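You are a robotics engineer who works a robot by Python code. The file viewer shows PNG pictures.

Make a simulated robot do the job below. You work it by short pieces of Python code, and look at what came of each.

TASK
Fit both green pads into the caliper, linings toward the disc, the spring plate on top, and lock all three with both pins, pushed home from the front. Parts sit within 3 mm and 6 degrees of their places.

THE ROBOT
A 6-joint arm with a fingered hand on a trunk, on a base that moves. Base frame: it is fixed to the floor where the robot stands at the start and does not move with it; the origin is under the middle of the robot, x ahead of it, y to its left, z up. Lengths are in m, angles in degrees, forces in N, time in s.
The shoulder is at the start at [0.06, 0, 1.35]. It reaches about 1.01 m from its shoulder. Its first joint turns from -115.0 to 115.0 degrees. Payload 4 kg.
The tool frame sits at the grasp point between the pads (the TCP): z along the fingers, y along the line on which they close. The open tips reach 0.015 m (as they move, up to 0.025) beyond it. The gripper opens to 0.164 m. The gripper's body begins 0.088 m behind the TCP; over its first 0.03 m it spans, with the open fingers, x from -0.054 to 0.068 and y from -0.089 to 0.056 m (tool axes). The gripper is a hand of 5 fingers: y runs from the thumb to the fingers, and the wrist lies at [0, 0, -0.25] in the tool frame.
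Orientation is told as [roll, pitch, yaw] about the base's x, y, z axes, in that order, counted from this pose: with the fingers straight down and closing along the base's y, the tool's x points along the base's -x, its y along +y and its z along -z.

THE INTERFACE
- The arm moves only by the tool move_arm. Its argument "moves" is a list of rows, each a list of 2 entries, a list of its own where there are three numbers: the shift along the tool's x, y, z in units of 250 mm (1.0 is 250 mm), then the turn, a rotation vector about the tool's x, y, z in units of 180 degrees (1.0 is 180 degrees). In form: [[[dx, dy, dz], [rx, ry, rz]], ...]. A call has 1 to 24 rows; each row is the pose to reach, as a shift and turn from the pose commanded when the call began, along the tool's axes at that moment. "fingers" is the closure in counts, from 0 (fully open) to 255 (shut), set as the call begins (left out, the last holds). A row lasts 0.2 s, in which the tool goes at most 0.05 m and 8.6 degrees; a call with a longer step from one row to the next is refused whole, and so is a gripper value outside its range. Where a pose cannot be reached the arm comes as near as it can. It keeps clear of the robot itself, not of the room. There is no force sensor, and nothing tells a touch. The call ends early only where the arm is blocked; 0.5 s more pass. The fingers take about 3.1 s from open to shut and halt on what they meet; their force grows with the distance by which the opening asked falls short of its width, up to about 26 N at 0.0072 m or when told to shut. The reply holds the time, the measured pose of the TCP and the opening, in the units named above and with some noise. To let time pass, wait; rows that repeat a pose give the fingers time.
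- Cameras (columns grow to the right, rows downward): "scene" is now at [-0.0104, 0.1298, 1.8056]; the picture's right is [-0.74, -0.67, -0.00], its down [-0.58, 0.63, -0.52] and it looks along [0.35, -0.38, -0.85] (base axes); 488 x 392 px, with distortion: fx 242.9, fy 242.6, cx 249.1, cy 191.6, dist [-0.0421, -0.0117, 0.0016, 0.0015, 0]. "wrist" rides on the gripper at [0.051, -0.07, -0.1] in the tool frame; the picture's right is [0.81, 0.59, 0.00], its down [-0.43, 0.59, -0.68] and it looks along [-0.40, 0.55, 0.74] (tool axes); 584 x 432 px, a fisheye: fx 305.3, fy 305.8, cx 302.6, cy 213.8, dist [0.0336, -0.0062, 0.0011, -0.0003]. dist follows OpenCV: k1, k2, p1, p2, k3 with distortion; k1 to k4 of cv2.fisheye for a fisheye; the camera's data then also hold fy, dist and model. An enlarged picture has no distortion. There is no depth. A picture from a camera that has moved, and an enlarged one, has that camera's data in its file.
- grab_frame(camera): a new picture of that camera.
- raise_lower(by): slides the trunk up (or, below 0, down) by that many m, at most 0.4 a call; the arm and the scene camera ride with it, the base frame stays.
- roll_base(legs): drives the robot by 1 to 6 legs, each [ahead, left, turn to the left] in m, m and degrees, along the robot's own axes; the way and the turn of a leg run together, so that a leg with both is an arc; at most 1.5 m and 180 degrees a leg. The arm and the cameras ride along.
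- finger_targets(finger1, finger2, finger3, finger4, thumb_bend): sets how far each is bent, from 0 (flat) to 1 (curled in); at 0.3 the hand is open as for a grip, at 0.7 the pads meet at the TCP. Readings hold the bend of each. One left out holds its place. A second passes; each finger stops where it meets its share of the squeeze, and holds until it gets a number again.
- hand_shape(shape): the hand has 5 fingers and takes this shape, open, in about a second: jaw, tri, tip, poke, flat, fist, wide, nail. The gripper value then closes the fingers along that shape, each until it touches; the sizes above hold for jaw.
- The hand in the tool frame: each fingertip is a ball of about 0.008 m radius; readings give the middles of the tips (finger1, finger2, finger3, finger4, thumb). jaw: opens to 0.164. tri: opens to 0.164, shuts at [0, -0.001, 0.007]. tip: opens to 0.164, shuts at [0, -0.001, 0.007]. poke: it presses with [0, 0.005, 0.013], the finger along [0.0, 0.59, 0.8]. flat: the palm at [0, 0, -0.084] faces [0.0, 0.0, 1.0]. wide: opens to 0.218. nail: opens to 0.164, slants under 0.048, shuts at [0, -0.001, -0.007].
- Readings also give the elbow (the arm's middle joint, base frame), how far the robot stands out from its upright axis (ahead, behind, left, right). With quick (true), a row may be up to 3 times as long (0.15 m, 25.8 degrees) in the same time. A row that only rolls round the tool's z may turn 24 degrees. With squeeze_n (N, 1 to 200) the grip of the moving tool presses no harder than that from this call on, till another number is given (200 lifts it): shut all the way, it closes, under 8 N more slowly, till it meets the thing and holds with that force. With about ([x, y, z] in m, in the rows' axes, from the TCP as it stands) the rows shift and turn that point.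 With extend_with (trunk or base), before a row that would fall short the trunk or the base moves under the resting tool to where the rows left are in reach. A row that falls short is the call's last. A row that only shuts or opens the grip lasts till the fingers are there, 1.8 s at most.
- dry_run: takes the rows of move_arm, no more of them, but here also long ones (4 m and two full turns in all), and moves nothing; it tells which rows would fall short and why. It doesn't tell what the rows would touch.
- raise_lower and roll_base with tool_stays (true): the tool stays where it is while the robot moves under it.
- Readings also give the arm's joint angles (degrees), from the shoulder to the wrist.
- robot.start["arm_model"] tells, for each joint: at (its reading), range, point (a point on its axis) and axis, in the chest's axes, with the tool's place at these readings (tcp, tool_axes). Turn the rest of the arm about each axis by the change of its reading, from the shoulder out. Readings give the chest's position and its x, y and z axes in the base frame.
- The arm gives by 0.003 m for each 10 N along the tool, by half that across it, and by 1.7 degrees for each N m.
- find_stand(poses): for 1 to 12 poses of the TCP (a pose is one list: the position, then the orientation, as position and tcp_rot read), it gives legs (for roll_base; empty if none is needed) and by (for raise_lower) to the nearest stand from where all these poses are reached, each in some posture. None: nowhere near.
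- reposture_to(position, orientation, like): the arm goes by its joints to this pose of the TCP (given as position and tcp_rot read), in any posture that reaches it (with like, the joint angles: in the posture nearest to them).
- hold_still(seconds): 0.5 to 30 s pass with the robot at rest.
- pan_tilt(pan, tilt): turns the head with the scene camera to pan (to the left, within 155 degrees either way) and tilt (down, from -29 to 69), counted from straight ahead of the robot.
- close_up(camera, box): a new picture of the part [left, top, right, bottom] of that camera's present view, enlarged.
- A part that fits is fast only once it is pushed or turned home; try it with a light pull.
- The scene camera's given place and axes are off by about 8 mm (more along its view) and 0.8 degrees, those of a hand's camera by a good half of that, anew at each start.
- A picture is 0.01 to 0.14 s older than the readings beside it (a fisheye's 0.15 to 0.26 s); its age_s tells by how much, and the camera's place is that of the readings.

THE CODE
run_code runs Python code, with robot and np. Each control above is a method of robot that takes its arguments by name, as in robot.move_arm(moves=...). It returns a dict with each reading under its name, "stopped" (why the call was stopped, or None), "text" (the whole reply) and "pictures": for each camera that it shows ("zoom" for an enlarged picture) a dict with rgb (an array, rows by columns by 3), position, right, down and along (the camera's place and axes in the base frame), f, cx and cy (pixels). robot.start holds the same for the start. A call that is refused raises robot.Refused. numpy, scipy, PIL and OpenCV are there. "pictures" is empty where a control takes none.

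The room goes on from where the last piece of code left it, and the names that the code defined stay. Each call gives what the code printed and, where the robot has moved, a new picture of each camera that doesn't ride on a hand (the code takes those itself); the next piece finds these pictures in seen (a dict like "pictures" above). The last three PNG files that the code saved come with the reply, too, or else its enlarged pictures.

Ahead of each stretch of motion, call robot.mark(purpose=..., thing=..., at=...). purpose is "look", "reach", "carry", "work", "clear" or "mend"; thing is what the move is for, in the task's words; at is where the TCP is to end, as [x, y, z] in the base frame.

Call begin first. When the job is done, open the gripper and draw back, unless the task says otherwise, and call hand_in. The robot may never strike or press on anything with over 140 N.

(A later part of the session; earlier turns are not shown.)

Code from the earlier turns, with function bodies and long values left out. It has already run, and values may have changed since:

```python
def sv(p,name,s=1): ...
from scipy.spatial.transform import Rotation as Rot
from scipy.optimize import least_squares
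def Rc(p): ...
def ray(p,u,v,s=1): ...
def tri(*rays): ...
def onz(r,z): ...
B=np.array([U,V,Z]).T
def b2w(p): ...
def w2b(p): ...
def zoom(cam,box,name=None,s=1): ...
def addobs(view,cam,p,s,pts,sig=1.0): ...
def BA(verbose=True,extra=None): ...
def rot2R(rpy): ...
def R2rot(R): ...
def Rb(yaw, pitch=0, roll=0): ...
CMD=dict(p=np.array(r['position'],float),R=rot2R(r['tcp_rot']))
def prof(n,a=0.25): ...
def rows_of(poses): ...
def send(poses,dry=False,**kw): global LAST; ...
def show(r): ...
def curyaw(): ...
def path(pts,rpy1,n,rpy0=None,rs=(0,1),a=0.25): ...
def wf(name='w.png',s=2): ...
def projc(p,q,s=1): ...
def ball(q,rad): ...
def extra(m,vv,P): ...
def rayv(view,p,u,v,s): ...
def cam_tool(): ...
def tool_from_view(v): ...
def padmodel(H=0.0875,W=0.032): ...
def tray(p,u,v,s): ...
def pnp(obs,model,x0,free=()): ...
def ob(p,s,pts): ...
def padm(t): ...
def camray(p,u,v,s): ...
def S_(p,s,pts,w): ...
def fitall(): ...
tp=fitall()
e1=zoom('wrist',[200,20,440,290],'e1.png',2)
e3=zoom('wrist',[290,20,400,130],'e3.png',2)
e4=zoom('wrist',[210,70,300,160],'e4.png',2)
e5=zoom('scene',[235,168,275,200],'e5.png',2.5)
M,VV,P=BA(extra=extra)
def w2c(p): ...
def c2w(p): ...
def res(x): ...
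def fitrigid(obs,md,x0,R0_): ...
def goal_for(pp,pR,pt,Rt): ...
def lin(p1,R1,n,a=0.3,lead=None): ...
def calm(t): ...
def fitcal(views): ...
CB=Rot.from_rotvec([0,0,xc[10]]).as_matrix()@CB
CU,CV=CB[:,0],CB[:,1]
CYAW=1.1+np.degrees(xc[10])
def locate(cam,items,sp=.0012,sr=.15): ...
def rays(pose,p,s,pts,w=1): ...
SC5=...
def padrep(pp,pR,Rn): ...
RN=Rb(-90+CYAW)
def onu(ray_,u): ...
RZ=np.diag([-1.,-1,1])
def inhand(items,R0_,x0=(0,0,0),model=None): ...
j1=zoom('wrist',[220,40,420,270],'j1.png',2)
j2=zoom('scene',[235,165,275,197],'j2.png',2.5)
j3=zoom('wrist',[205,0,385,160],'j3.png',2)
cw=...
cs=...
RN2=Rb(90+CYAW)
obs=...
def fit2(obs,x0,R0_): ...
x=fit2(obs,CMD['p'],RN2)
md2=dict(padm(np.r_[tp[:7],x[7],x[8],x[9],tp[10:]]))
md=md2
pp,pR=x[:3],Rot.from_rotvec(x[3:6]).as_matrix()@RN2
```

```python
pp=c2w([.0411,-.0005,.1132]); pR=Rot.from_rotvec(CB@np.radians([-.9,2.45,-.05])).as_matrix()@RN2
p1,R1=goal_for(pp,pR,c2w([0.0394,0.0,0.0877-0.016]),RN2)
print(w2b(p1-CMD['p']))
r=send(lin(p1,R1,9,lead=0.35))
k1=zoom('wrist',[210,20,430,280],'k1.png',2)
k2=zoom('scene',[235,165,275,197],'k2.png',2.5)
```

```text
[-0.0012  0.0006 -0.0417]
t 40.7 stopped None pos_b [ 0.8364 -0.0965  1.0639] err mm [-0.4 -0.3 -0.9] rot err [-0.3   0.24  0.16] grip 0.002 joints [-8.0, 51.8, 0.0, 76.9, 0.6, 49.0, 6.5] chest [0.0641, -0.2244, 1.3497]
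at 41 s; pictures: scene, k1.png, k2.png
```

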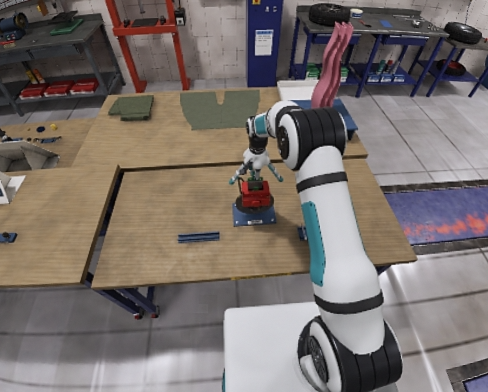

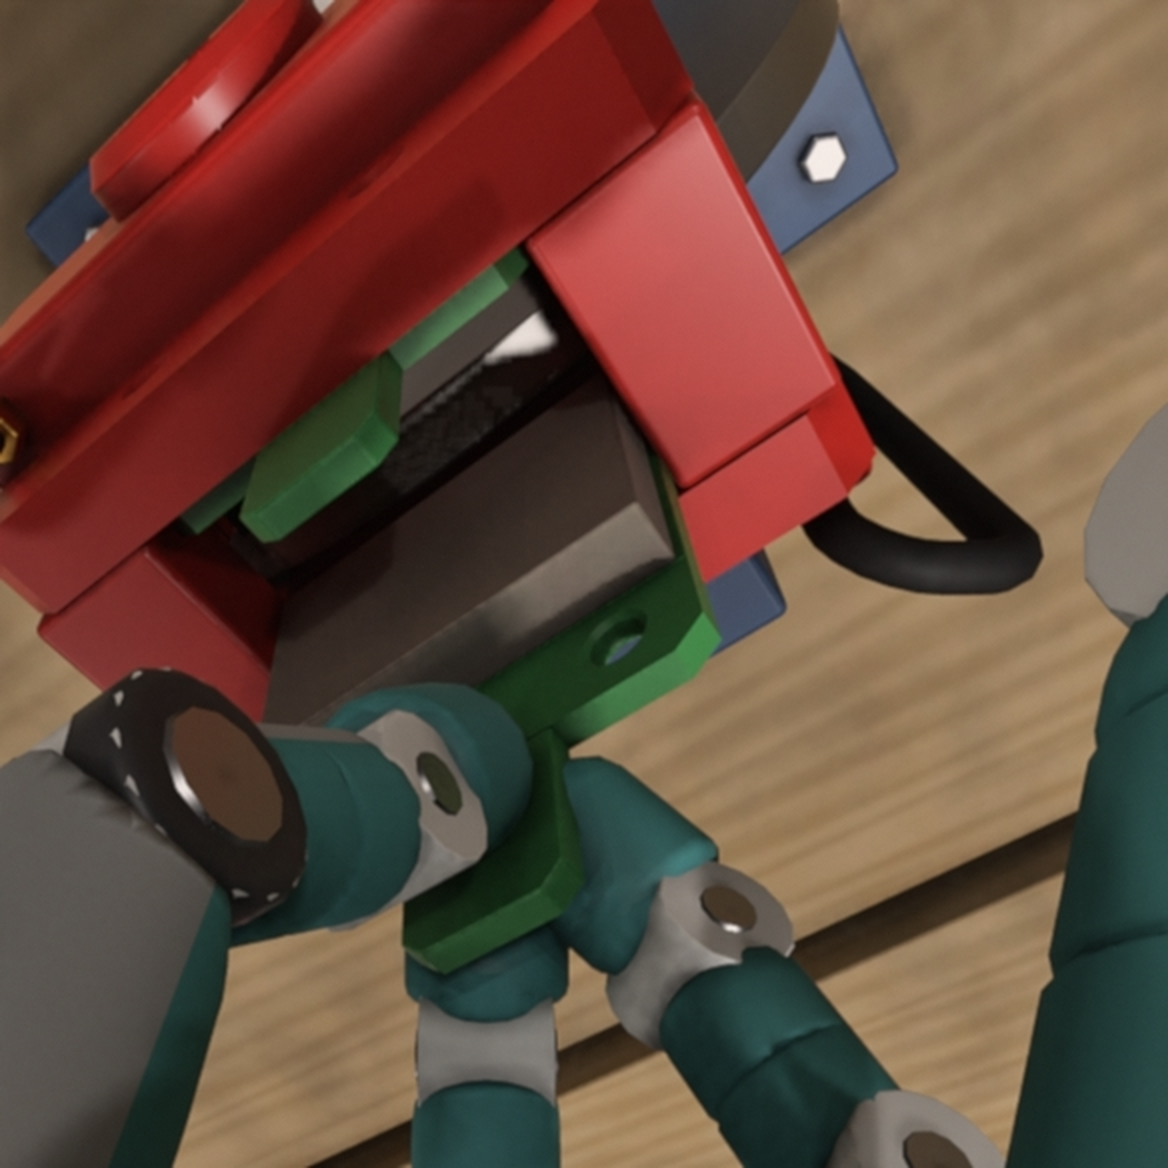

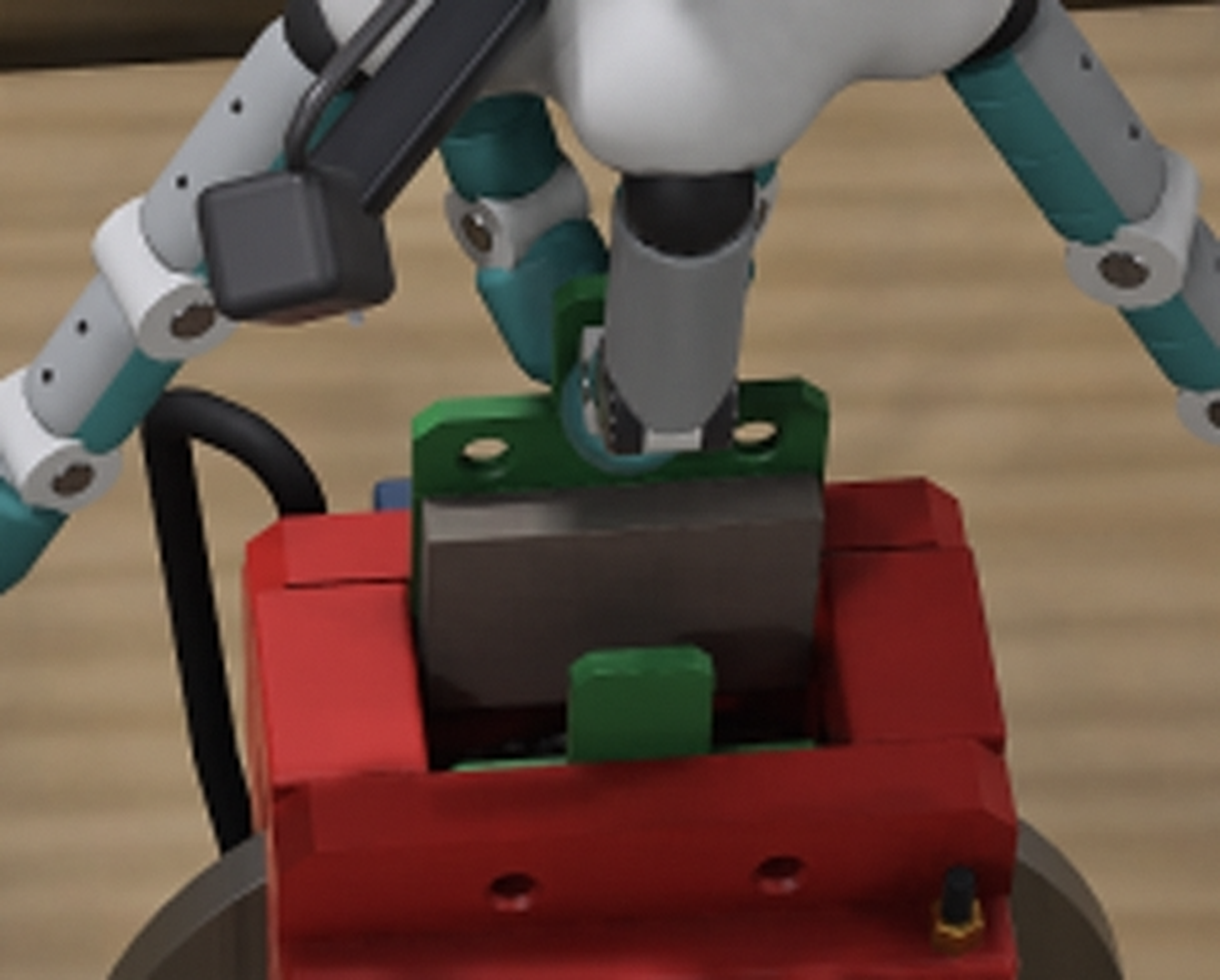

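```python
SC8=dict(fL1=(318,852),fL2=(311,781),fR1=(985,810),fR2=(972,740),fR0=(1016,826),rL2=(286,585),rL1=(281,518),rR1=(925,478),rR2=(937,543),hFL=(514,890),hFR=(780,873))
cw=locate('wrist',[(k1,2,dict(fL1=(594,12),fL2=(656,133),rL2=(803,413),rL1=(848,497),rL0=(875,455),fR2=(57,612)))],sp=.002)
cs=locate('scene',[(k2,2.5,SC8)])
obs=rays(cw,k1,2,dict(q3=(423,946),q4=(542,887),q1=(562,912),q2=(443,973),q6f=(402,943),q5f=(563,851),q5=(584,876),q8f=(550,726),ql11=(674,649),ql10f=(702,610),ql10=(722,638),ql9=(695,675),hlf=(616,638),ql13=(636,502),ql14=(675,557)))+rays(cs,k2,2.5,dict(ql13=(427,541),q13=(820,514),hlf=(485,458),hrf=(754,438),ql10f=(412,437),q9=(803,377),lbl=(430,708)),.5)
pp,pR=fitrigid(obs,md,CMD['p'],RN2); padrep(pp,pR,RN2)
print('tcp',w2c(CMD['p'])*1e3)
```

```text
wrist shift [ 0.5  0.5 -1.3] [ 0.06 -0.02 -0.01] res px [0.9 0.1 1.8 0.6 0.2 0.8]
scene shift [0.  0.1 0.2] [ 0.03 -0.04 -0.02] res px [0.7 0.7 0.3 0.2 0.9 0.6 0.2 0.  0.1 0.1 0.4]
res [0.47 0.16 0.42 0.32 0.16 0.25 0.09 0.04 0.27 0.18 0.31 0.21 0.26 0.33 0.13 0.14 0.37 0.32 0.16 0.2  0.33 0.28]
pad top [37.7526  0.7633 71.6514] rot [-0.3293 -0.2707  0.0618]
br2 [ 38.1984 -28.8779 -15.8984]
bl2 [ 38.1363  29.3965 -16.2335]
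lbr [ 25.1477 -30.8034 -13.7224]
lbl [ 25.0815  31.3191 -14.0797]
q12 [ 37.9422 -20.4396  36.3972]
hl [37.8975 21.5597 36.1556]
tcp [35.7818  0.6738 60.3442]
at 41 s; pictures: none, as the robot has not moved
```

```python
p1,R1=goal_for(pp,pR,c2w([0.0393,0.0001,0.027]),Rot.from_rotvec(CV*np.radians(-.2)).as_matrix()@RN2)
print(w2b(p1-CMD['p']))
r=send(lin(p1,R1,11,lead=0.06)); print(r['fingertips'])
l1=zoom('wrist',[190,50,440,300],'l1.png',2)
l2=zoom('scene',[235,165,275,197],'l2.png',2.5)
```

```text
[ 0.0015 -0.0006 -0.0446]
t 43.4 stopped None pos_b [ 0.8381 -0.0979  1.0238] err mm [-0.2 -1.1  3.6] rot err [-0.23  0.07  0.22] grip 0.0016 joints [-7.7, 56.3, 0.0, 75.4, 1.1, 45.8, 5.9] chest [0.0648, -0.2244, 1.3498]
[[0.0998, -0.0323, 0.0003], [0.0054, 0.0063, 0.0069], [-0.006, 0.0071, 0.0064], [-0.1008, -0.0323, -0.0006], [-0.0004, -0.0071, 0.0053]]
at 43 s; pictures: scene, l1.png, l2.png
```

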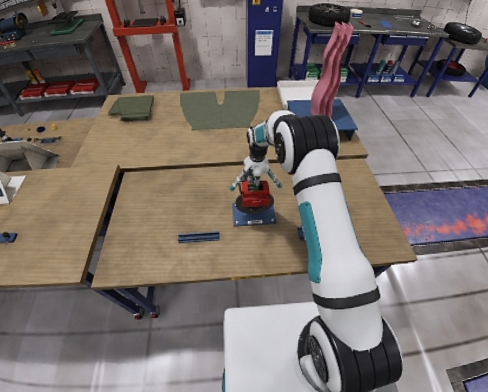

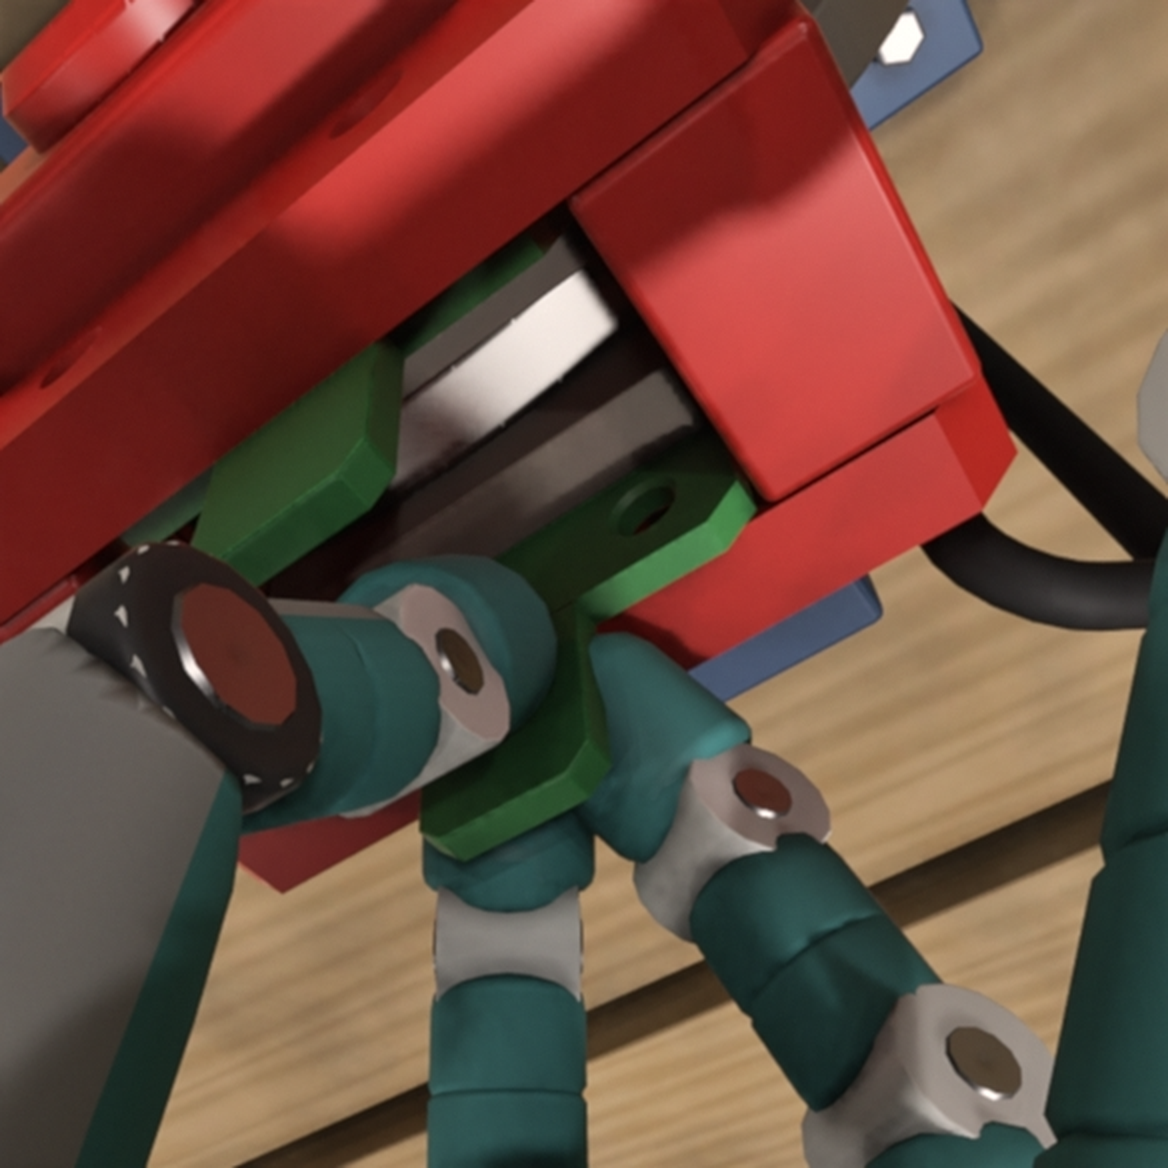

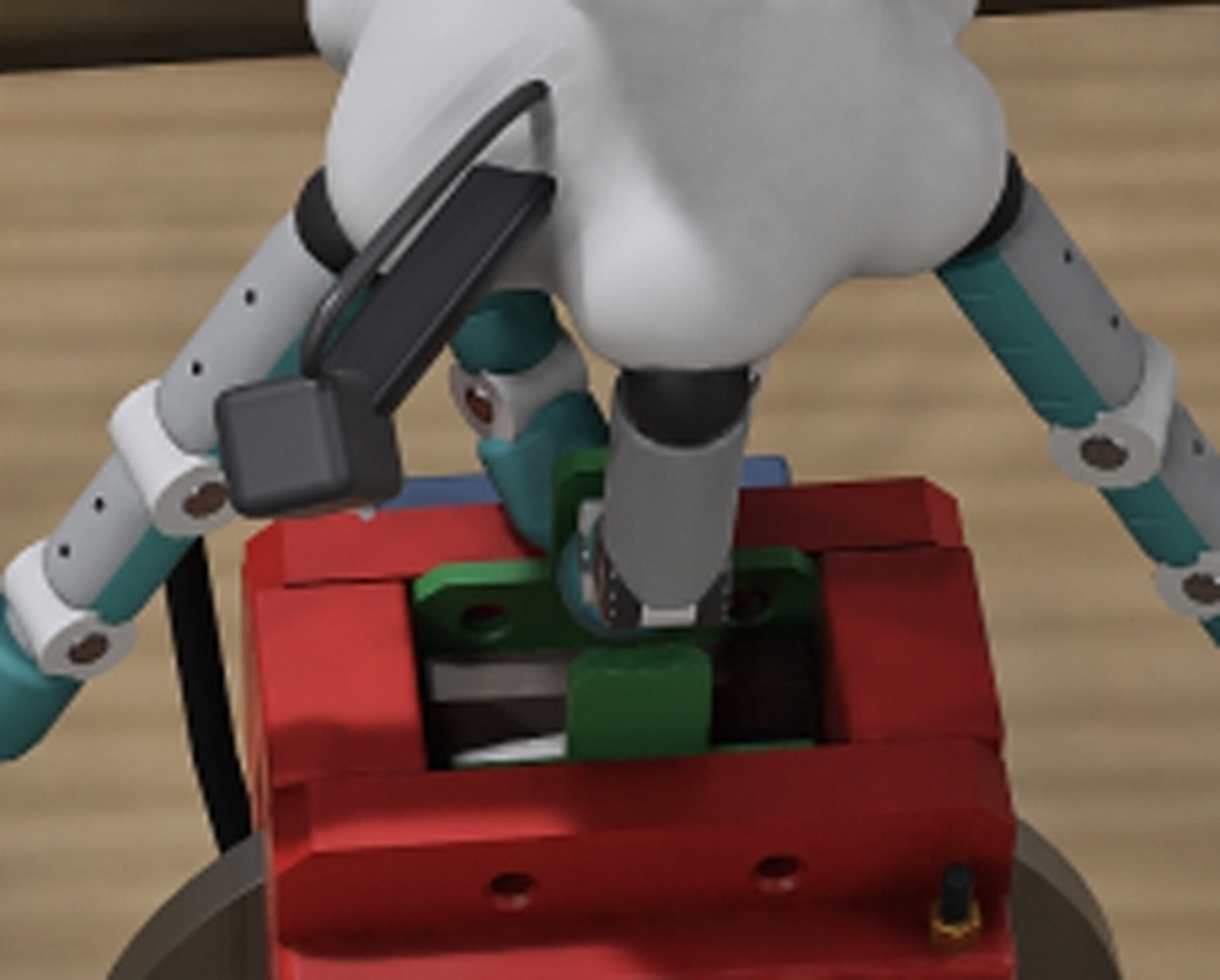

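```python
print(r['text'])
l3=zoom('wrist',[170,0,440,200],'l3.png',2)
cs=locate('scene',[(l2,2.5,dict(fL1=(317,851),fL2=(310,780),fR1=(984,809),fR2=(970,739),fR0=(1015,824),rL2=(285,585),rR1=(924,477),rR2=(935,542),hFL=(512,889),hFR=(777,871)))])
cw=locate('wrist',[(l1,2,dict(fL2=(753,57),rL2=(935,409),rL1=(981,513),rL0=(1018,452),hFL=(366,103),hFR=(72,358),rR1=(283,893)))],sp=.002)
obs=rays(cw,l1,2,dict(q3=(441,835),q4=(567,773),q1=(589,798),q2=(463,861),q6f=(419,832),q5f=(588,735),q5=(610,761),q8f=(575,602),ql11=(706,521),ql10f=(735,478),ql10=(757,508),ql9=(727,548),hlf=(644,508),ql13=(664,365)))+rays(cs,l2,2.5,dict(ql13=(433,700),hlf=(486,621),ql10f=(413,603),q9=(798,547)),.5)
pp,pR=fitrigid(obs,md,CMD['p'],RN2); padrep(pp,pR,RN2)
cp,cR=cam_tool(); Rt=cw[1]@cR.T; print('tcp seen',w2c(cw[0]-Rt@cp)*1e3,'cmd',w2c(CMD['p'])*1e3)
```

```text
t: 43.4
position: [0.7625, -0.3615, 1.0238]
tcp_rot: [2.3, 1.0, -107.3]
grip_width: 0.0016
shape: tri
bend: [0.17, 0.7, 0.69, 0.17, 0.69]
fingertips: [[0.0998, -0.0323, 0.0003], [0.0054, 0.0063, 0.0069], [-0.006, 0.0071, 0.0064], [-0.1008, -0.0323, -0.0006], [-0.0004, -0.0071, 0.0053]]
joint angles: [-7.7, 56.3, 0.0, 75.4, 1.1, 45.8, 5.9]
elbow: [0.4282, -0.3042, 1.5158]
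joints allow a turn about the tool's z of: [160.0, -170.0]
trunk travel left (down, up): [-0.878, 0.112]
robot x, y, heading: [0.0649, -0.2256, -18.2]
stands out: [0.762, 0.349, 0.308, 0.309]
chest position: [0.0648, -0.2244, 1.3498]
chest axes: [[0.949, -0.3153, -0.0017], [0.3153, 0.949, -0.0011], [0.002, 0.0005, 1.0]]
head pan, tilt: [-4.9, 52.0]
scene shift [0.  0.1 0.2] [ 0.03 -0.04 -0.01] res px [0.8 0.8 0.4 0.2 1.  0.7 0.1 0.2 0.2 0.7]
wrist shift [ 0.2 -0.  -0.9] [ 0.04 -0.03  0.01] res px [1.7 2.  2.2 1.  1.2 0.5 0.4]
res [0.38 0.17 0.3  0.17 0.26 0.27 0.16 0.11 0.2  0.25 0.38 0.2  0.3  0.44 0.39 0.22 0.37 0.67]
pad top [39.8191 -0.6454 29.2428] rot [ 0.1898  0.326  -0.0584]
br2 [ 39.2902 -29.4922 -58.5715]
bl2 [ 39.3501  28.7829 -58.3787]
lbr [ 26.2588 -31.4105 -56.2771]
lbl [ 26.3226  30.7128 -56.0716]
q12 [ 39.5963 -21.528   -6.2019]
hl [39.6395 20.4717 -6.0629]
tcp seen [38.7164 -0.6464 17.2904] cmd [37.3152  0.0776 15.6948]
at 43 s; pictures: l3.png
```

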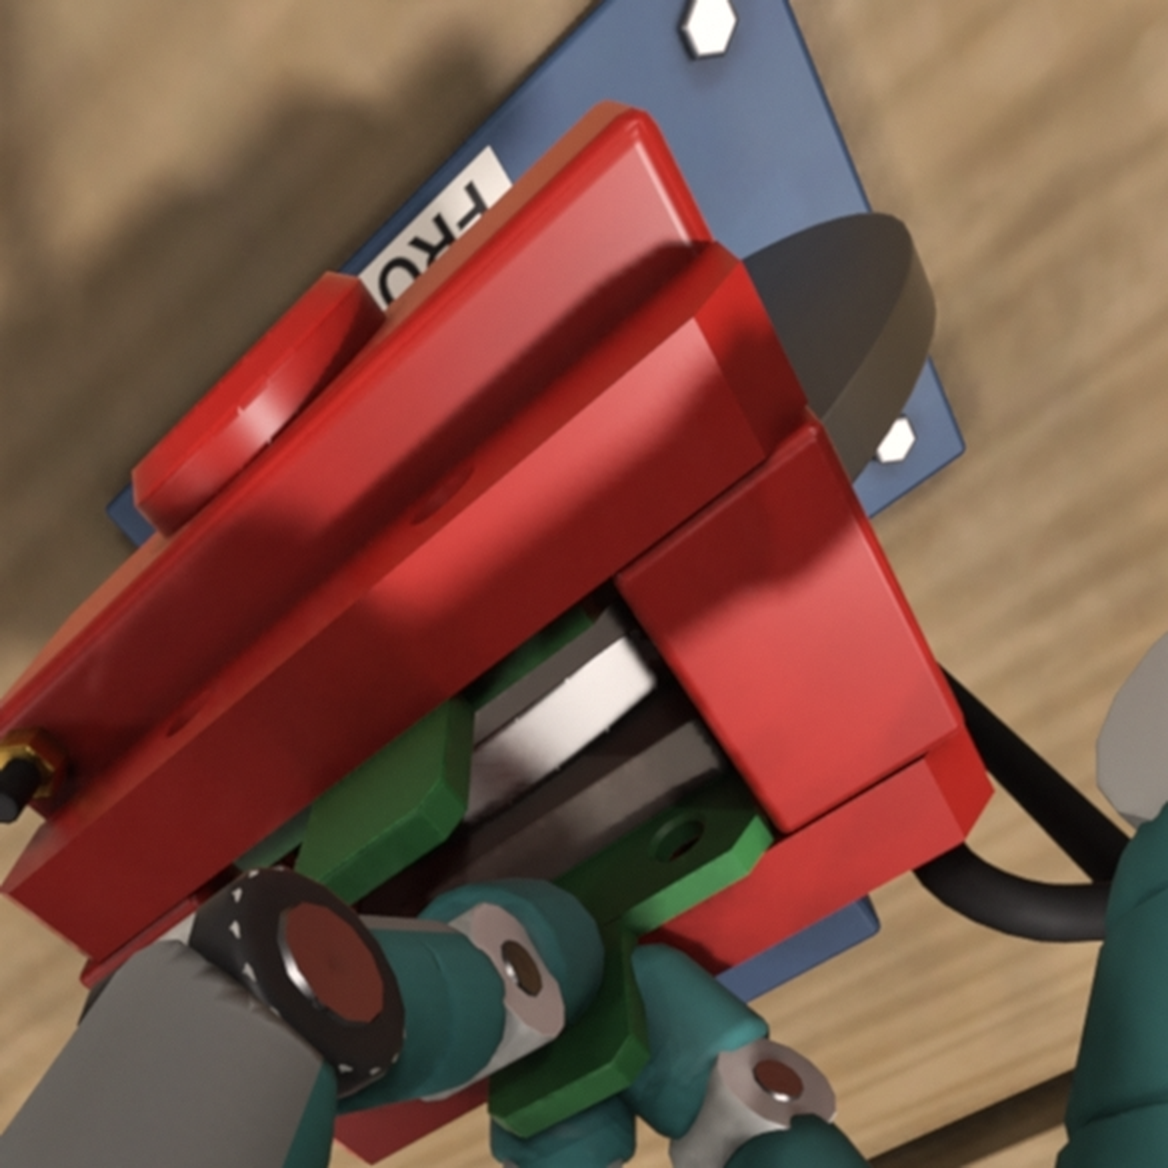

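```python
r=send(lin(CMD['p']+CB@[0,0.0004,-0.0025],CMD['R'],2))
robot.mark(purpose='clear',thing='rear green pad',at=[float(x) for x in CMD['p']+[0,0,0.045]])
r=send([(CMD['p'],CMD['R'])],fingers=238); print(r['fingertips'],r['bend'])
m1=zoom('wrist',[190,50,440,300],'m1.png',2)
m2=zoom('scene',[235,165,275,197],'m2.png',2.5)
```

```text
t 44.3 stopped None pos_b [ 0.8383 -0.0979  1.0236] err mm [ 0.  -1.4  5.9] rot err [-0.33  0.07  0.22] grip 0.0019 joints [-7.8, 56.5, 0.0, 75.2, 1.0, 45.9, 6.0] chest [0.0632, -0.2246, 1.3494]
t 45.8 stopped None pos_b [ 0.8393 -0.0963  1.0201] err mm [0.9 0.1 2.4] rot err [-0.23  0.07  0.22] grip 0.0122 joints [-7.8, 56.6, 0.0, 75.2, 1.2, 45.7, 5.9] chest [0.0636, -0.2245, 1.3494]
[[0.0998, -0.0323, 0.0003], [0.0069, 0.0081, 0.0064], [-0.0082, 0.0084, 0.0063], [-0.1008, -0.0323, -0.0006], [0.0003, -0.0108, 0.0037]] [0.17, 0.69, 0.69, 0.17, 0.67]
at 46 s; pictures: scene, m1.png, m2.png
```

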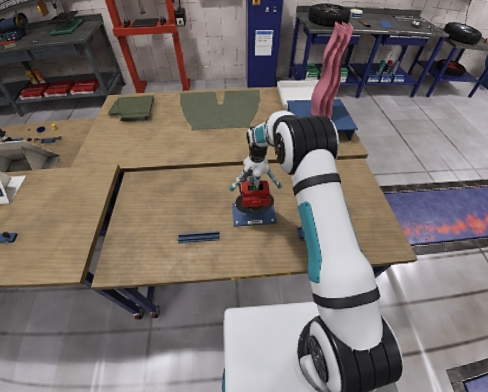

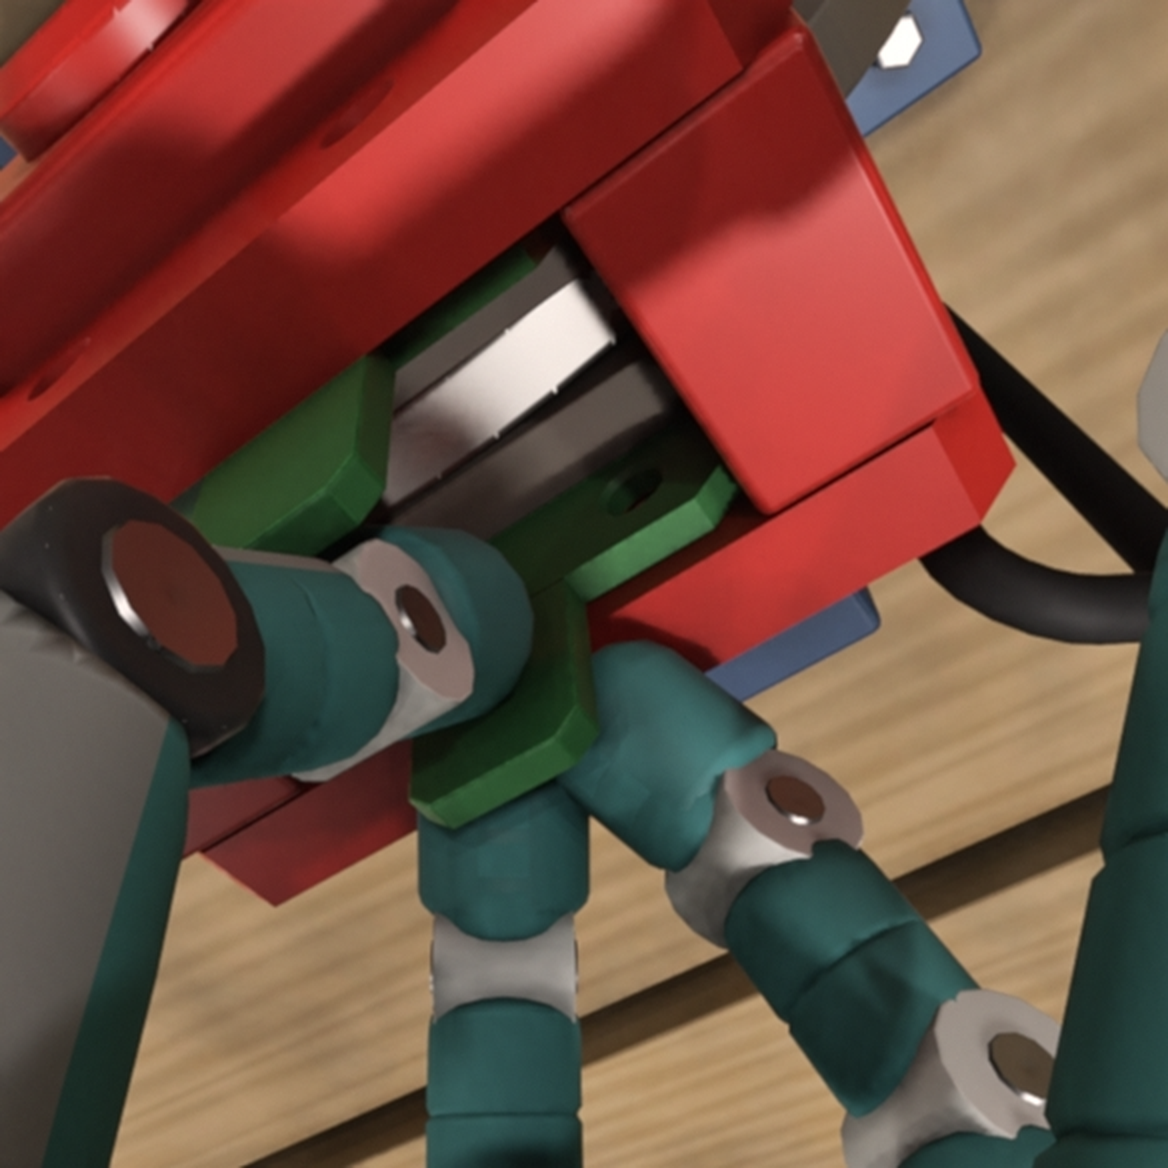

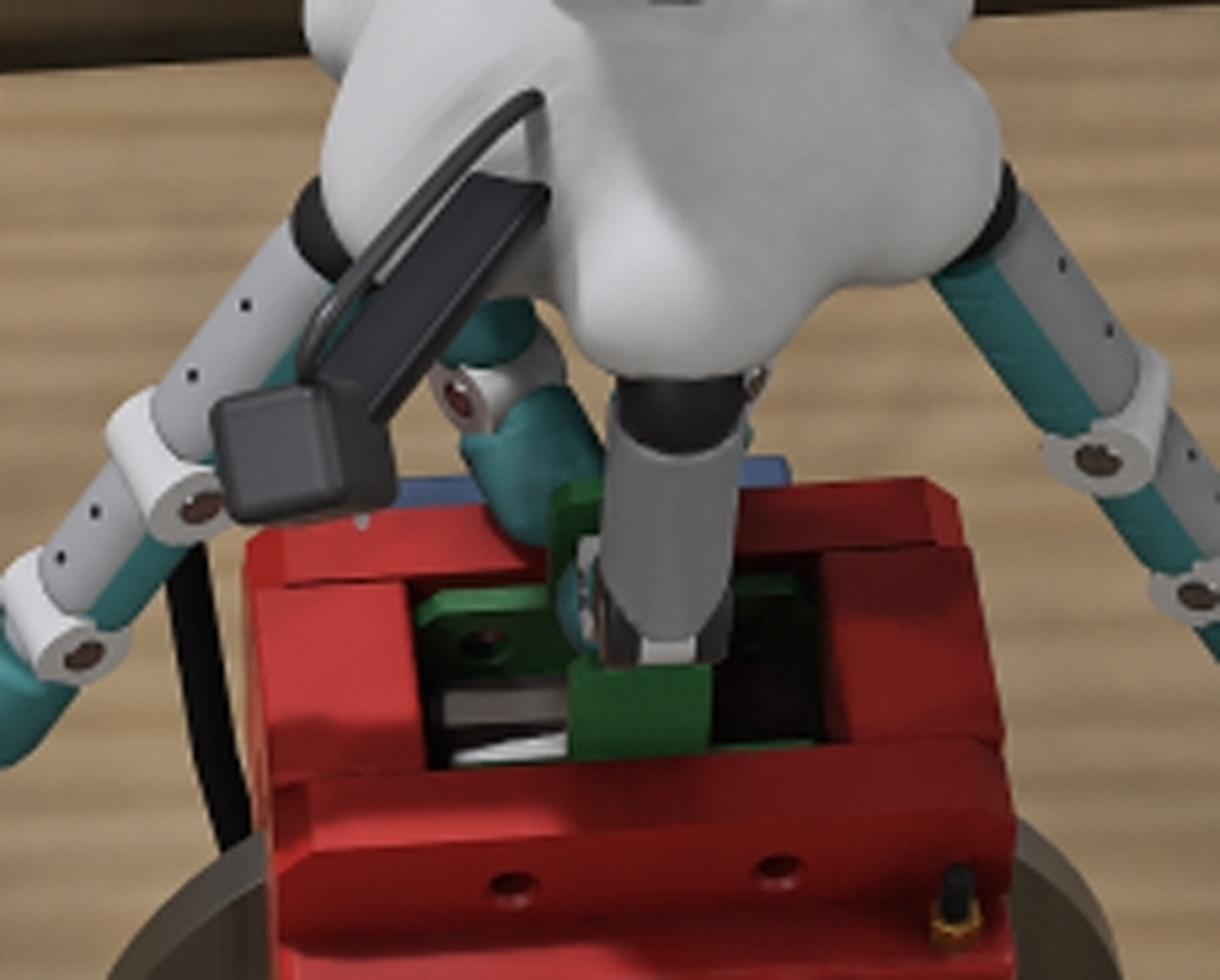

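```python
r=send(path([w2b(CMD['p'])+[0,0,0.03],w2b(CMD['p'])+[0,0,0.07]],[0,0,-90+CYAW],6,rs=(.4,1)))
robot.mark(purpose='reach',thing='spring plate',at=[float(x) for x in b2w([0.7002,-0.5308,0.809])])
r=robot.hand_shape(shape='tip'); print(r['text'])
n1=zoom('wrist',[205,0,405,200],'n1.png',2)
n2=zoom('scene',[235,165,275,197],'n2.png',2.5)
n3=zoom('scene',[210,130,300,202],'n3.png',2)
```

```text
t 47.6 stopped None pos_b [ 0.8375 -0.0956  1.0868] err mm [-0.9  0.8 -0.9] rot err [-0.2   0.1  -0.28] grip 0.011 joints [-8.2, 51.4, 0.0, 73.8, -0.3, 54.8, 7.7] chest [0.0644, -0.2241, 1.3494]
t: 48.5
position: [0.7626, -0.3591, 1.0867]
tcp_rot: [-0.1, -0.2, -107.7]
grip_width: 0.1544
shape: tip
bend: [0.0, 0.31, 0.31, 0.09, 0.32]
fingertips: [[0.1128, -0.0361, -0.0104], [0.0512, 0.0695, 0.0068], [-0.0508, 0.0696, 0.0082], [-0.1079, -0.0345, -0.0062], [-0.0003, -0.0868, 0.0085]]
joint angles: [-8.2, 51.4, 0.0, 73.8, -0.3, 54.8, 7.7]
elbow: [0.4122, -0.2988, 1.5411]
trunk travel left (down, up): [-0.878, 0.112]
robot x, y, heading: [0.0649, -0.2256, -18.2]
stands out: [0.792, 0.349, 0.308, 0.309]
chest position: [0.0643, -0.2241, 1.3494]
chest axes: [[0.949, -0.3152, -0.0022], [0.3152, 0.949, -0.0012], [0.0025, 0.0005, 1.0]]
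head pan, tilt: [-4.9, 52.0]
at 49 s; pictures: scene, n1.png, n2.png, n3.png
```

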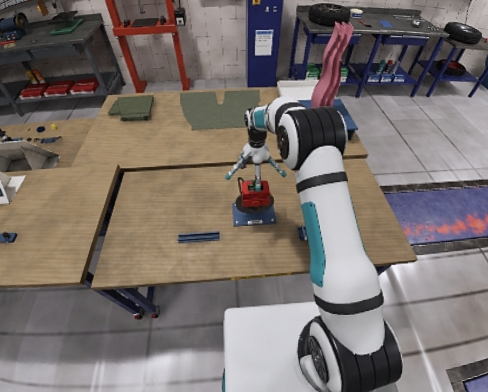

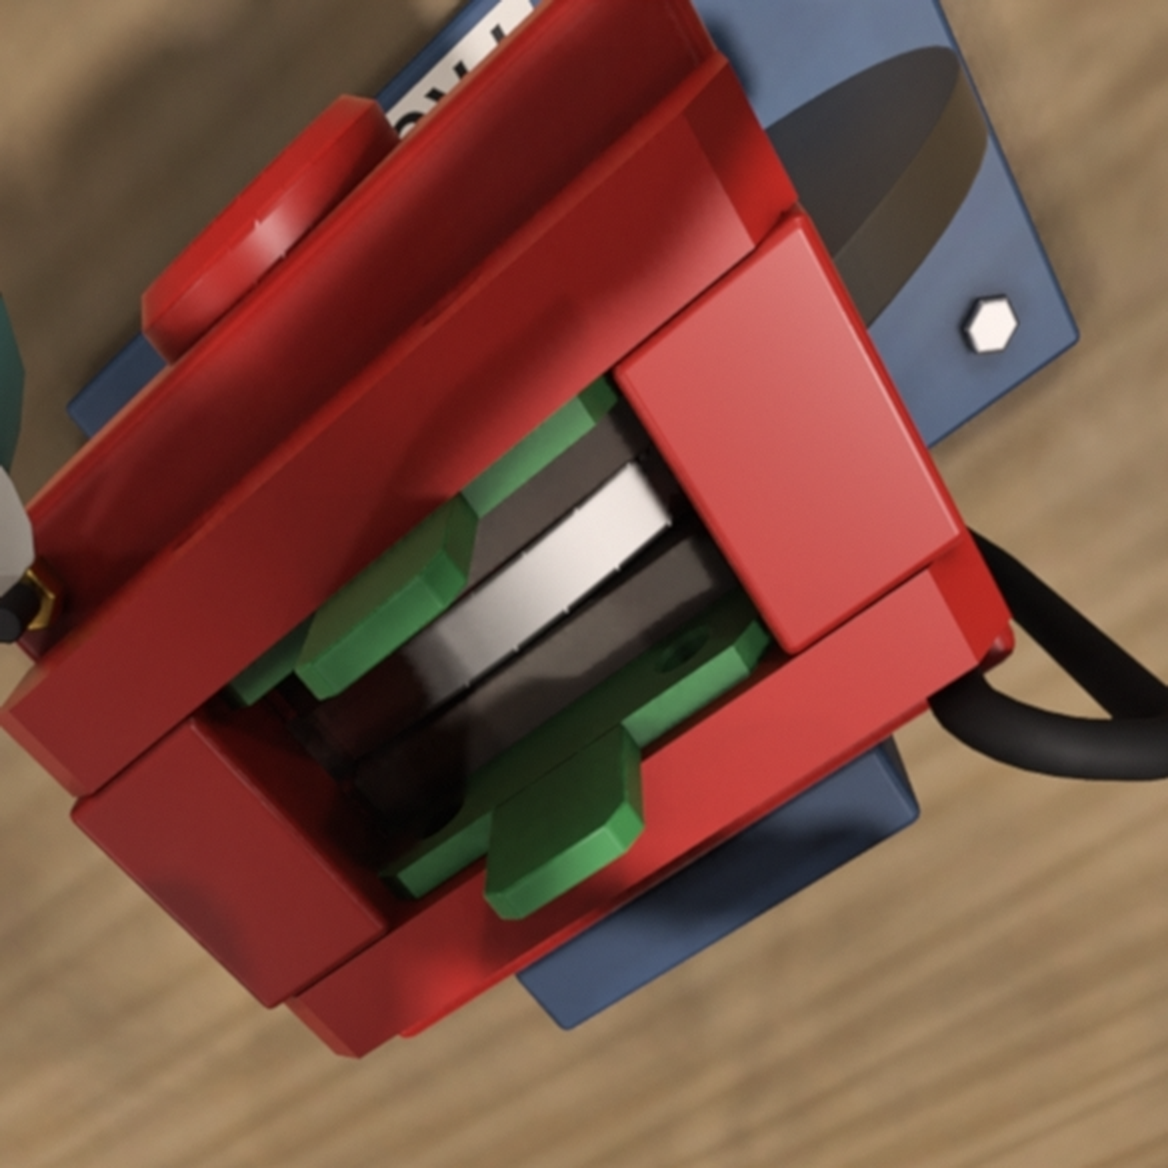

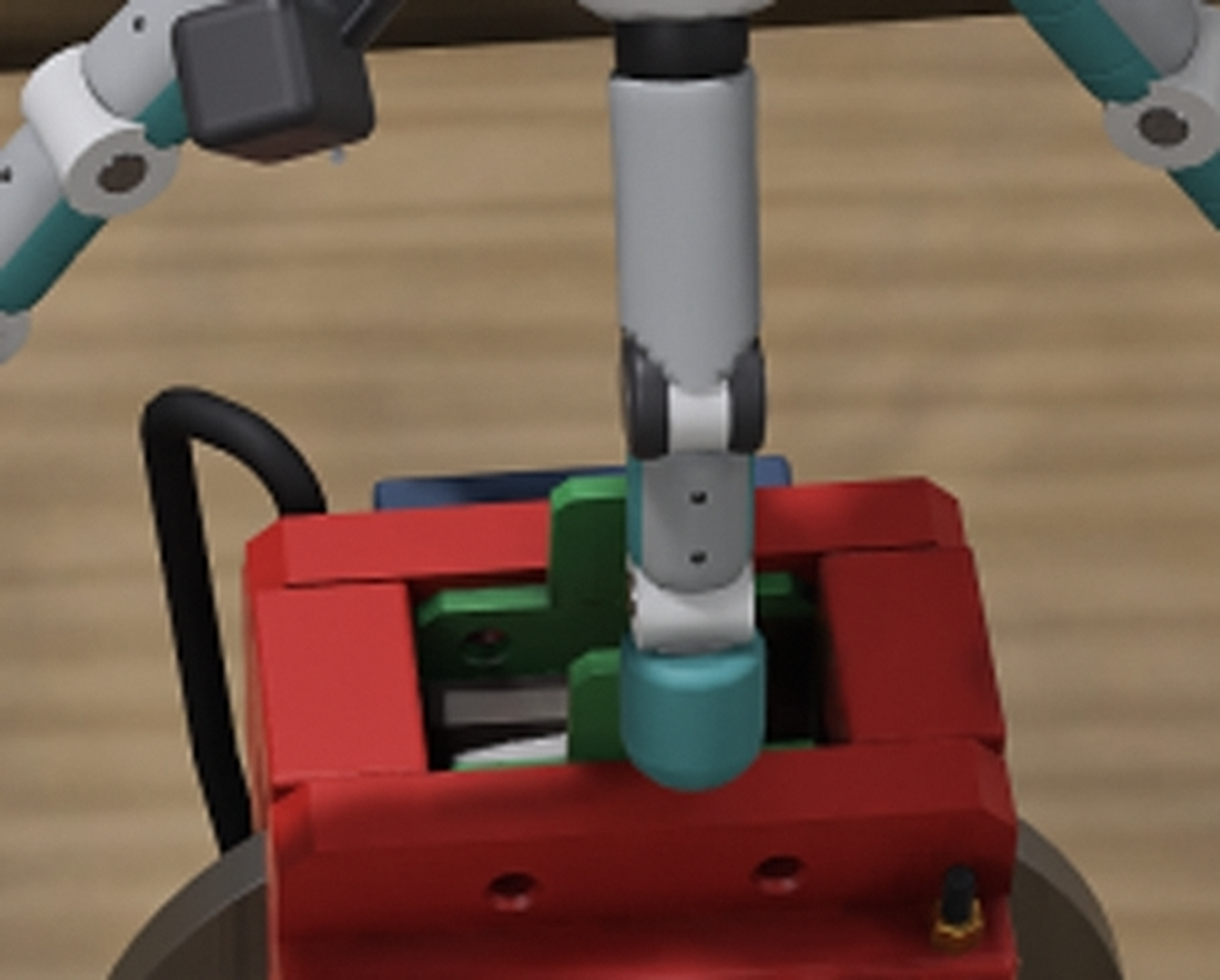

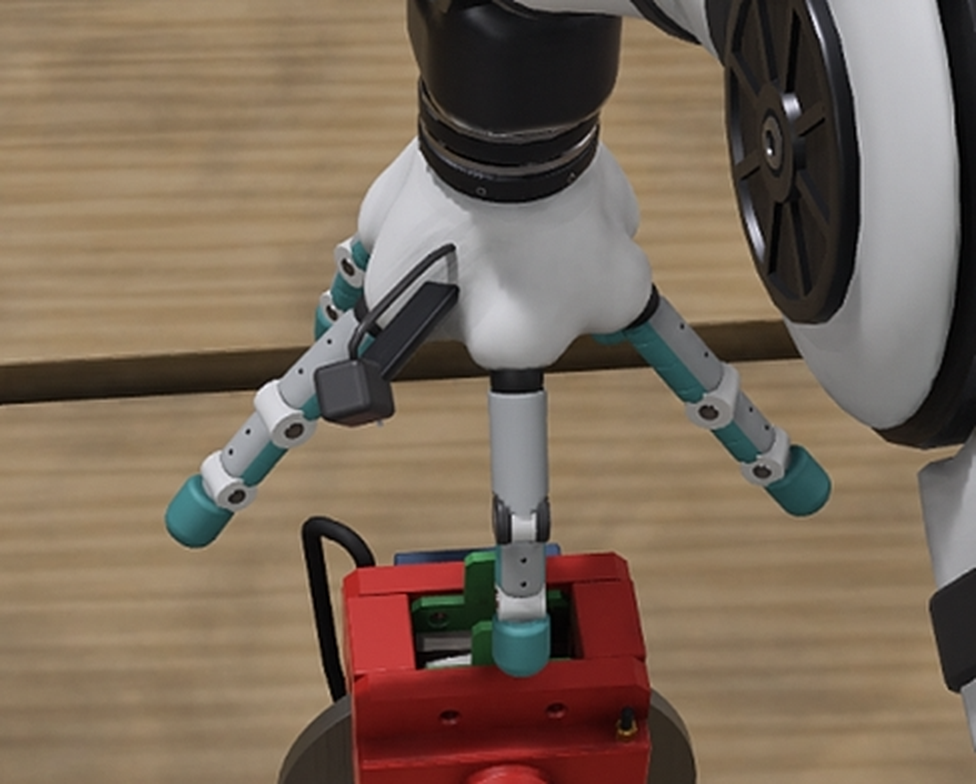

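```python
cw=locate('wrist',[(n1,2,dict(fL1=(683,113),fL2=(755,248),fL0=(725,59),rL2=(930,567),rL1=(978,664),rL0=(1014,621),fR2=(95,793),rR1=(359,1058),rR2=(294,996)))],sp=.002)
cs=locate('scene',[(n2,2.5,SC8)])
obs=rays(cw,n1,2,dict(q11=(596,425),q9=(577,395),q10f=(617,399),q7f=(479,519),q3=(445,608),q2=(423,572),q6f=(466,578),q6=(445,544),q4=(324,699),q1=(301,668),ql11=(248,706)))+rays(cs,n2,2.5,dict(q6=(569,684),q2=(586,670),q3=(585,651)),.5)
print('front');pp,pR=fitrigid(obs,md,c2w([0,0,.022]),RN); padrep(pp,pR,RN)
obs=rays(cw,n1,2,dict(q3=(500,897),q4=(605,824),q1=(625,853),q2=(514,920),q5=(645,825),q5f=(625,795),q8f=(622,722),q8=(641,749),ql11=(733,646),ql9=(750,672),ql10f=(752,616),ql10=(772,640),hlf=(683,651),q11=(394,874),q9=(414,899),q7f=(493,808)))+rays(cs,n2,2.5,dict(hlf=(485,647),q5f=(551,513),q1=(566,479),ql9=(440,591),q9=(791,573)),.5)
print('rear');pp,pR=fitrigid(obs,md,c2w([0.04,0,.022]),RN2); padrep(pp,pR,RN2)
print('nip',w2c(P['nip'])*1e3)
# ledge: its front left corner and its foot at the wall
ce=locate('wrist',[(e3,2,dict(fL1=(540,221),fL2=(634,401),fL0=(601,140),rL2=(865,842),rL1=(931,970),hFL=(170,450))),(e4,2,dict(fR1=(237,656),fR2=(392,818),fR0=(184,663),hFR=(617,277)))])
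c5=locate('scene',[(e5,2.5,SC5)])
print('foot',onu((c5[0],c5[1]@camray(e5,281,865,2.5)),-.014),onu((ce[0],ce[1]@camray(e3,564,88,2)),-.014))
X,e=tri((c5[0],c5[1]@camray(e5,295,935,2.5)),(ce[0],ce[1]@camray(e1,625,5,2)));print('ledge front',w2c(X)*1e3,e)
X,e=tri((c5[0],c5[1]@camray(e5,958,845,2.5)),(ce[0],ce[1]@camray(e4,238,410,2)));print('nut',w2c(X)*1e3,e)
```

```text
wrist shift [ 2.  -0.7  1. ] [-0.05 -0.05 -0.07] res px [0.8 1.  1.6 1.4 0.2 1.4 2.  0.7 1.9]
scene shift [0.  0.1 0.2] [ 0.03 -0.04 -0.02] res px [0.7 0.7 0.3 0.2 0.9 0.6 0.2 0.  0.2 0.1 0.4]
front
res [0.31 0.39 1.02 0.24 0.35 0.59 0.24 0.5  1.26 1.02 0.53 0.37 0.5  0.49]
pad top [-0.2681  0.5992 24.2824] rot [-0.7832 -1.2221 -0.1943]
br2 [  1.7038  28.5319 -63.8065]
bl2 [  1.4977 -29.7378 -63.0121]
lbr [ 14.7024  30.444  -61.3284]
lbl [ 14.4827 -31.6735 -60.4815]
q12 [  0.5598  21.1123 -11.3686]
hl [  0.4113 -20.8835 -10.796 ]
rear
res [0.49 0.1  0.35 0.84 0.21 0.57 0.18 0.53 0.15 0.23 0.83 0.29 0.21 0.34 0.3  0.54 0.19 0.26 0.34 0.14 0.26]
pad top [39.1322 -0.0829 23.4083] rot [-0.2488 -0.0287 -0.6444]
br2 [ 38.8462 -29.5996 -64.1843]
bl2 [ 39.5016  28.6715 -64.4371]
lbr [ 25.782  -31.3673 -61.9562]
lbl [ 26.4807  30.7518 -62.2258]
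q12 [ 38.9128 -21.2351 -11.8763]
hl [ 39.3852  20.7618 -12.0585]
nip [-21.244  -48.0733  -7.7027]
wrist shift [-0.2  0.2  0.2] [-0.07  0.01  0.25] res px [0.6 0.6 0.8 0.7 0.4 1.  1.5 0.7 0.5 0.3]
scene shift [0.1 0.1 0.2] [ 0.02 -0.04 -0.  ] res px [0.7 0.7 0.4 0.3 0.2 0.8 0.4 0.4 0.1 0.4 0.2 0.4]
foot [-14.      57.8556 -23.3902] [-14.      58.1208 -22.951 ]
ledge front [-26.1708  56.4506 -25.7026] [0.0001, 0.0001]
nut [-20.6808 -49.0756 -20.3569] [0.0005, 0.0005]
at 49 s; pictures: none, as the robot has not moved
```

```python
X,e=tri((c5[0],c5[1]@camray(e5,178,325,2.5)),(ce[0],ce[1]@camray(e1,962,508,2)));print('hose',w2c(X)*1e3,e)
r=robot.finger_targets(finger1=0.59,finger4=0.59,finger2=0.0,finger3=0.0,thumb_bend=0.05); print(r['fingertips'],r['bend'],r['grip_width'],r['shape'])
sc=np.array([0.7002,-0.5308,0.811]); syaw=-164.5
gs=sc+B.T@Rb(syaw)@np.array([0,0.005,0])+[0,0,-0.002]
print(gs)
ps=path([[0.80,-0.30,1.12],[gs[0],gs[1],1.05],[gs[0],gs[1],0.845]],[0,0,syaw],19,a=0.3,rs=(0.05,.85))
send(ps,dry=True)
r=send(ps); print(r['fingertips'])
w7=wf()
```

```text
hose [68.2225 68.0094 13.3133] [0.0, 0.0]
[[0.0697, -0.0235, 0.012], [0.0672, 0.0922, -0.0077], [-0.0686, 0.0957, -0.0109], [-0.0671, -0.0228, 0.0125], [-0.0002, -0.1185, -0.0129]] [0.37, 0.11, 0.0, 0.38, 0.0] 0.1053 fingers
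[ 0.7015 -0.5356  0.809 ]
steps 19 0.044351379551071414 7.112512290824767
every row is in reach
fingertips at the last pose, as now bent (base frame): [[0.563, -0.714, 0.832], [0.554, -0.828, 0.852], [0.418, -0.824, 0.855], [0.427, -0.707, 0.831], [0.499, -0.615, 0.857]]
t 54.7 stopped None pos_b [ 0.7025 -0.5361  0.8458] err mm [ 0.9 -0.5  0.8] rot err [ 0.07  0.12 -0.1 ] grip 0.0986 joints [34.2, 74.7, 0.0, 70.4, 0.0, 34.9, 40.8] chest [0.064, -0.2273, 1.3492]
[[0.0293, -0.0101, 0.006], [0.0672, 0.0922, -0.0077], [-0.0686, 0.0957, -0.0109], [-0.0287, -0.0101, 0.0072], [0.0002, -0.1184, -0.0131]]
at 55 s; pictures: scene, w.png
```

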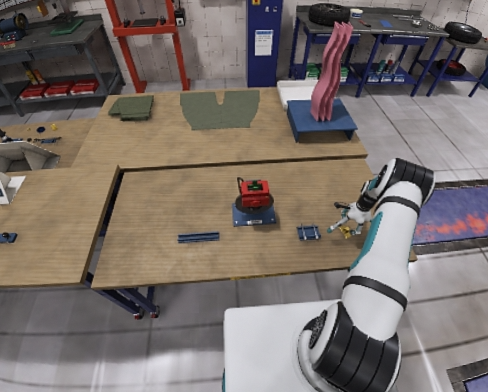

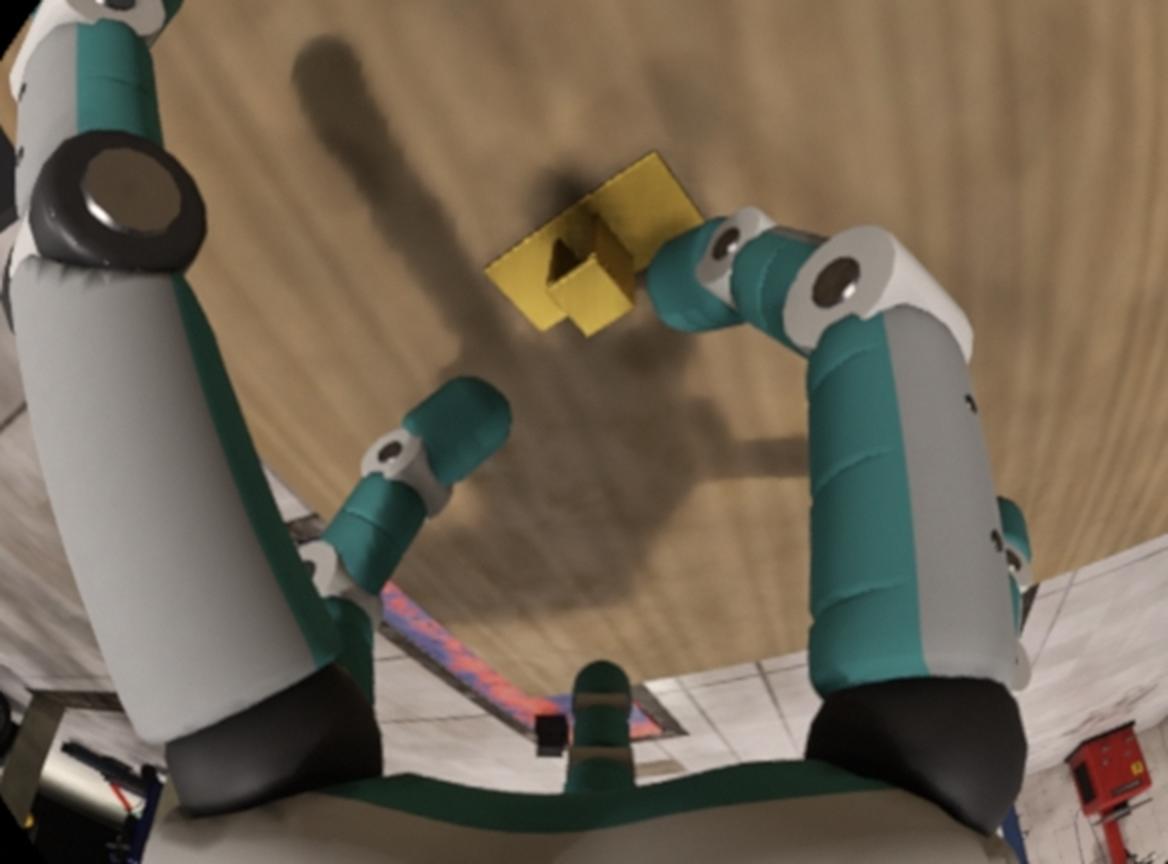

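```python
o1=zoom('wrist',[230,65,365,185],'o1.png',2)
o2=zoom('scene',[320,205,368,243],'o2.png',2)
```

```text
at 55 s; pictures: o1.png, o2.png
```

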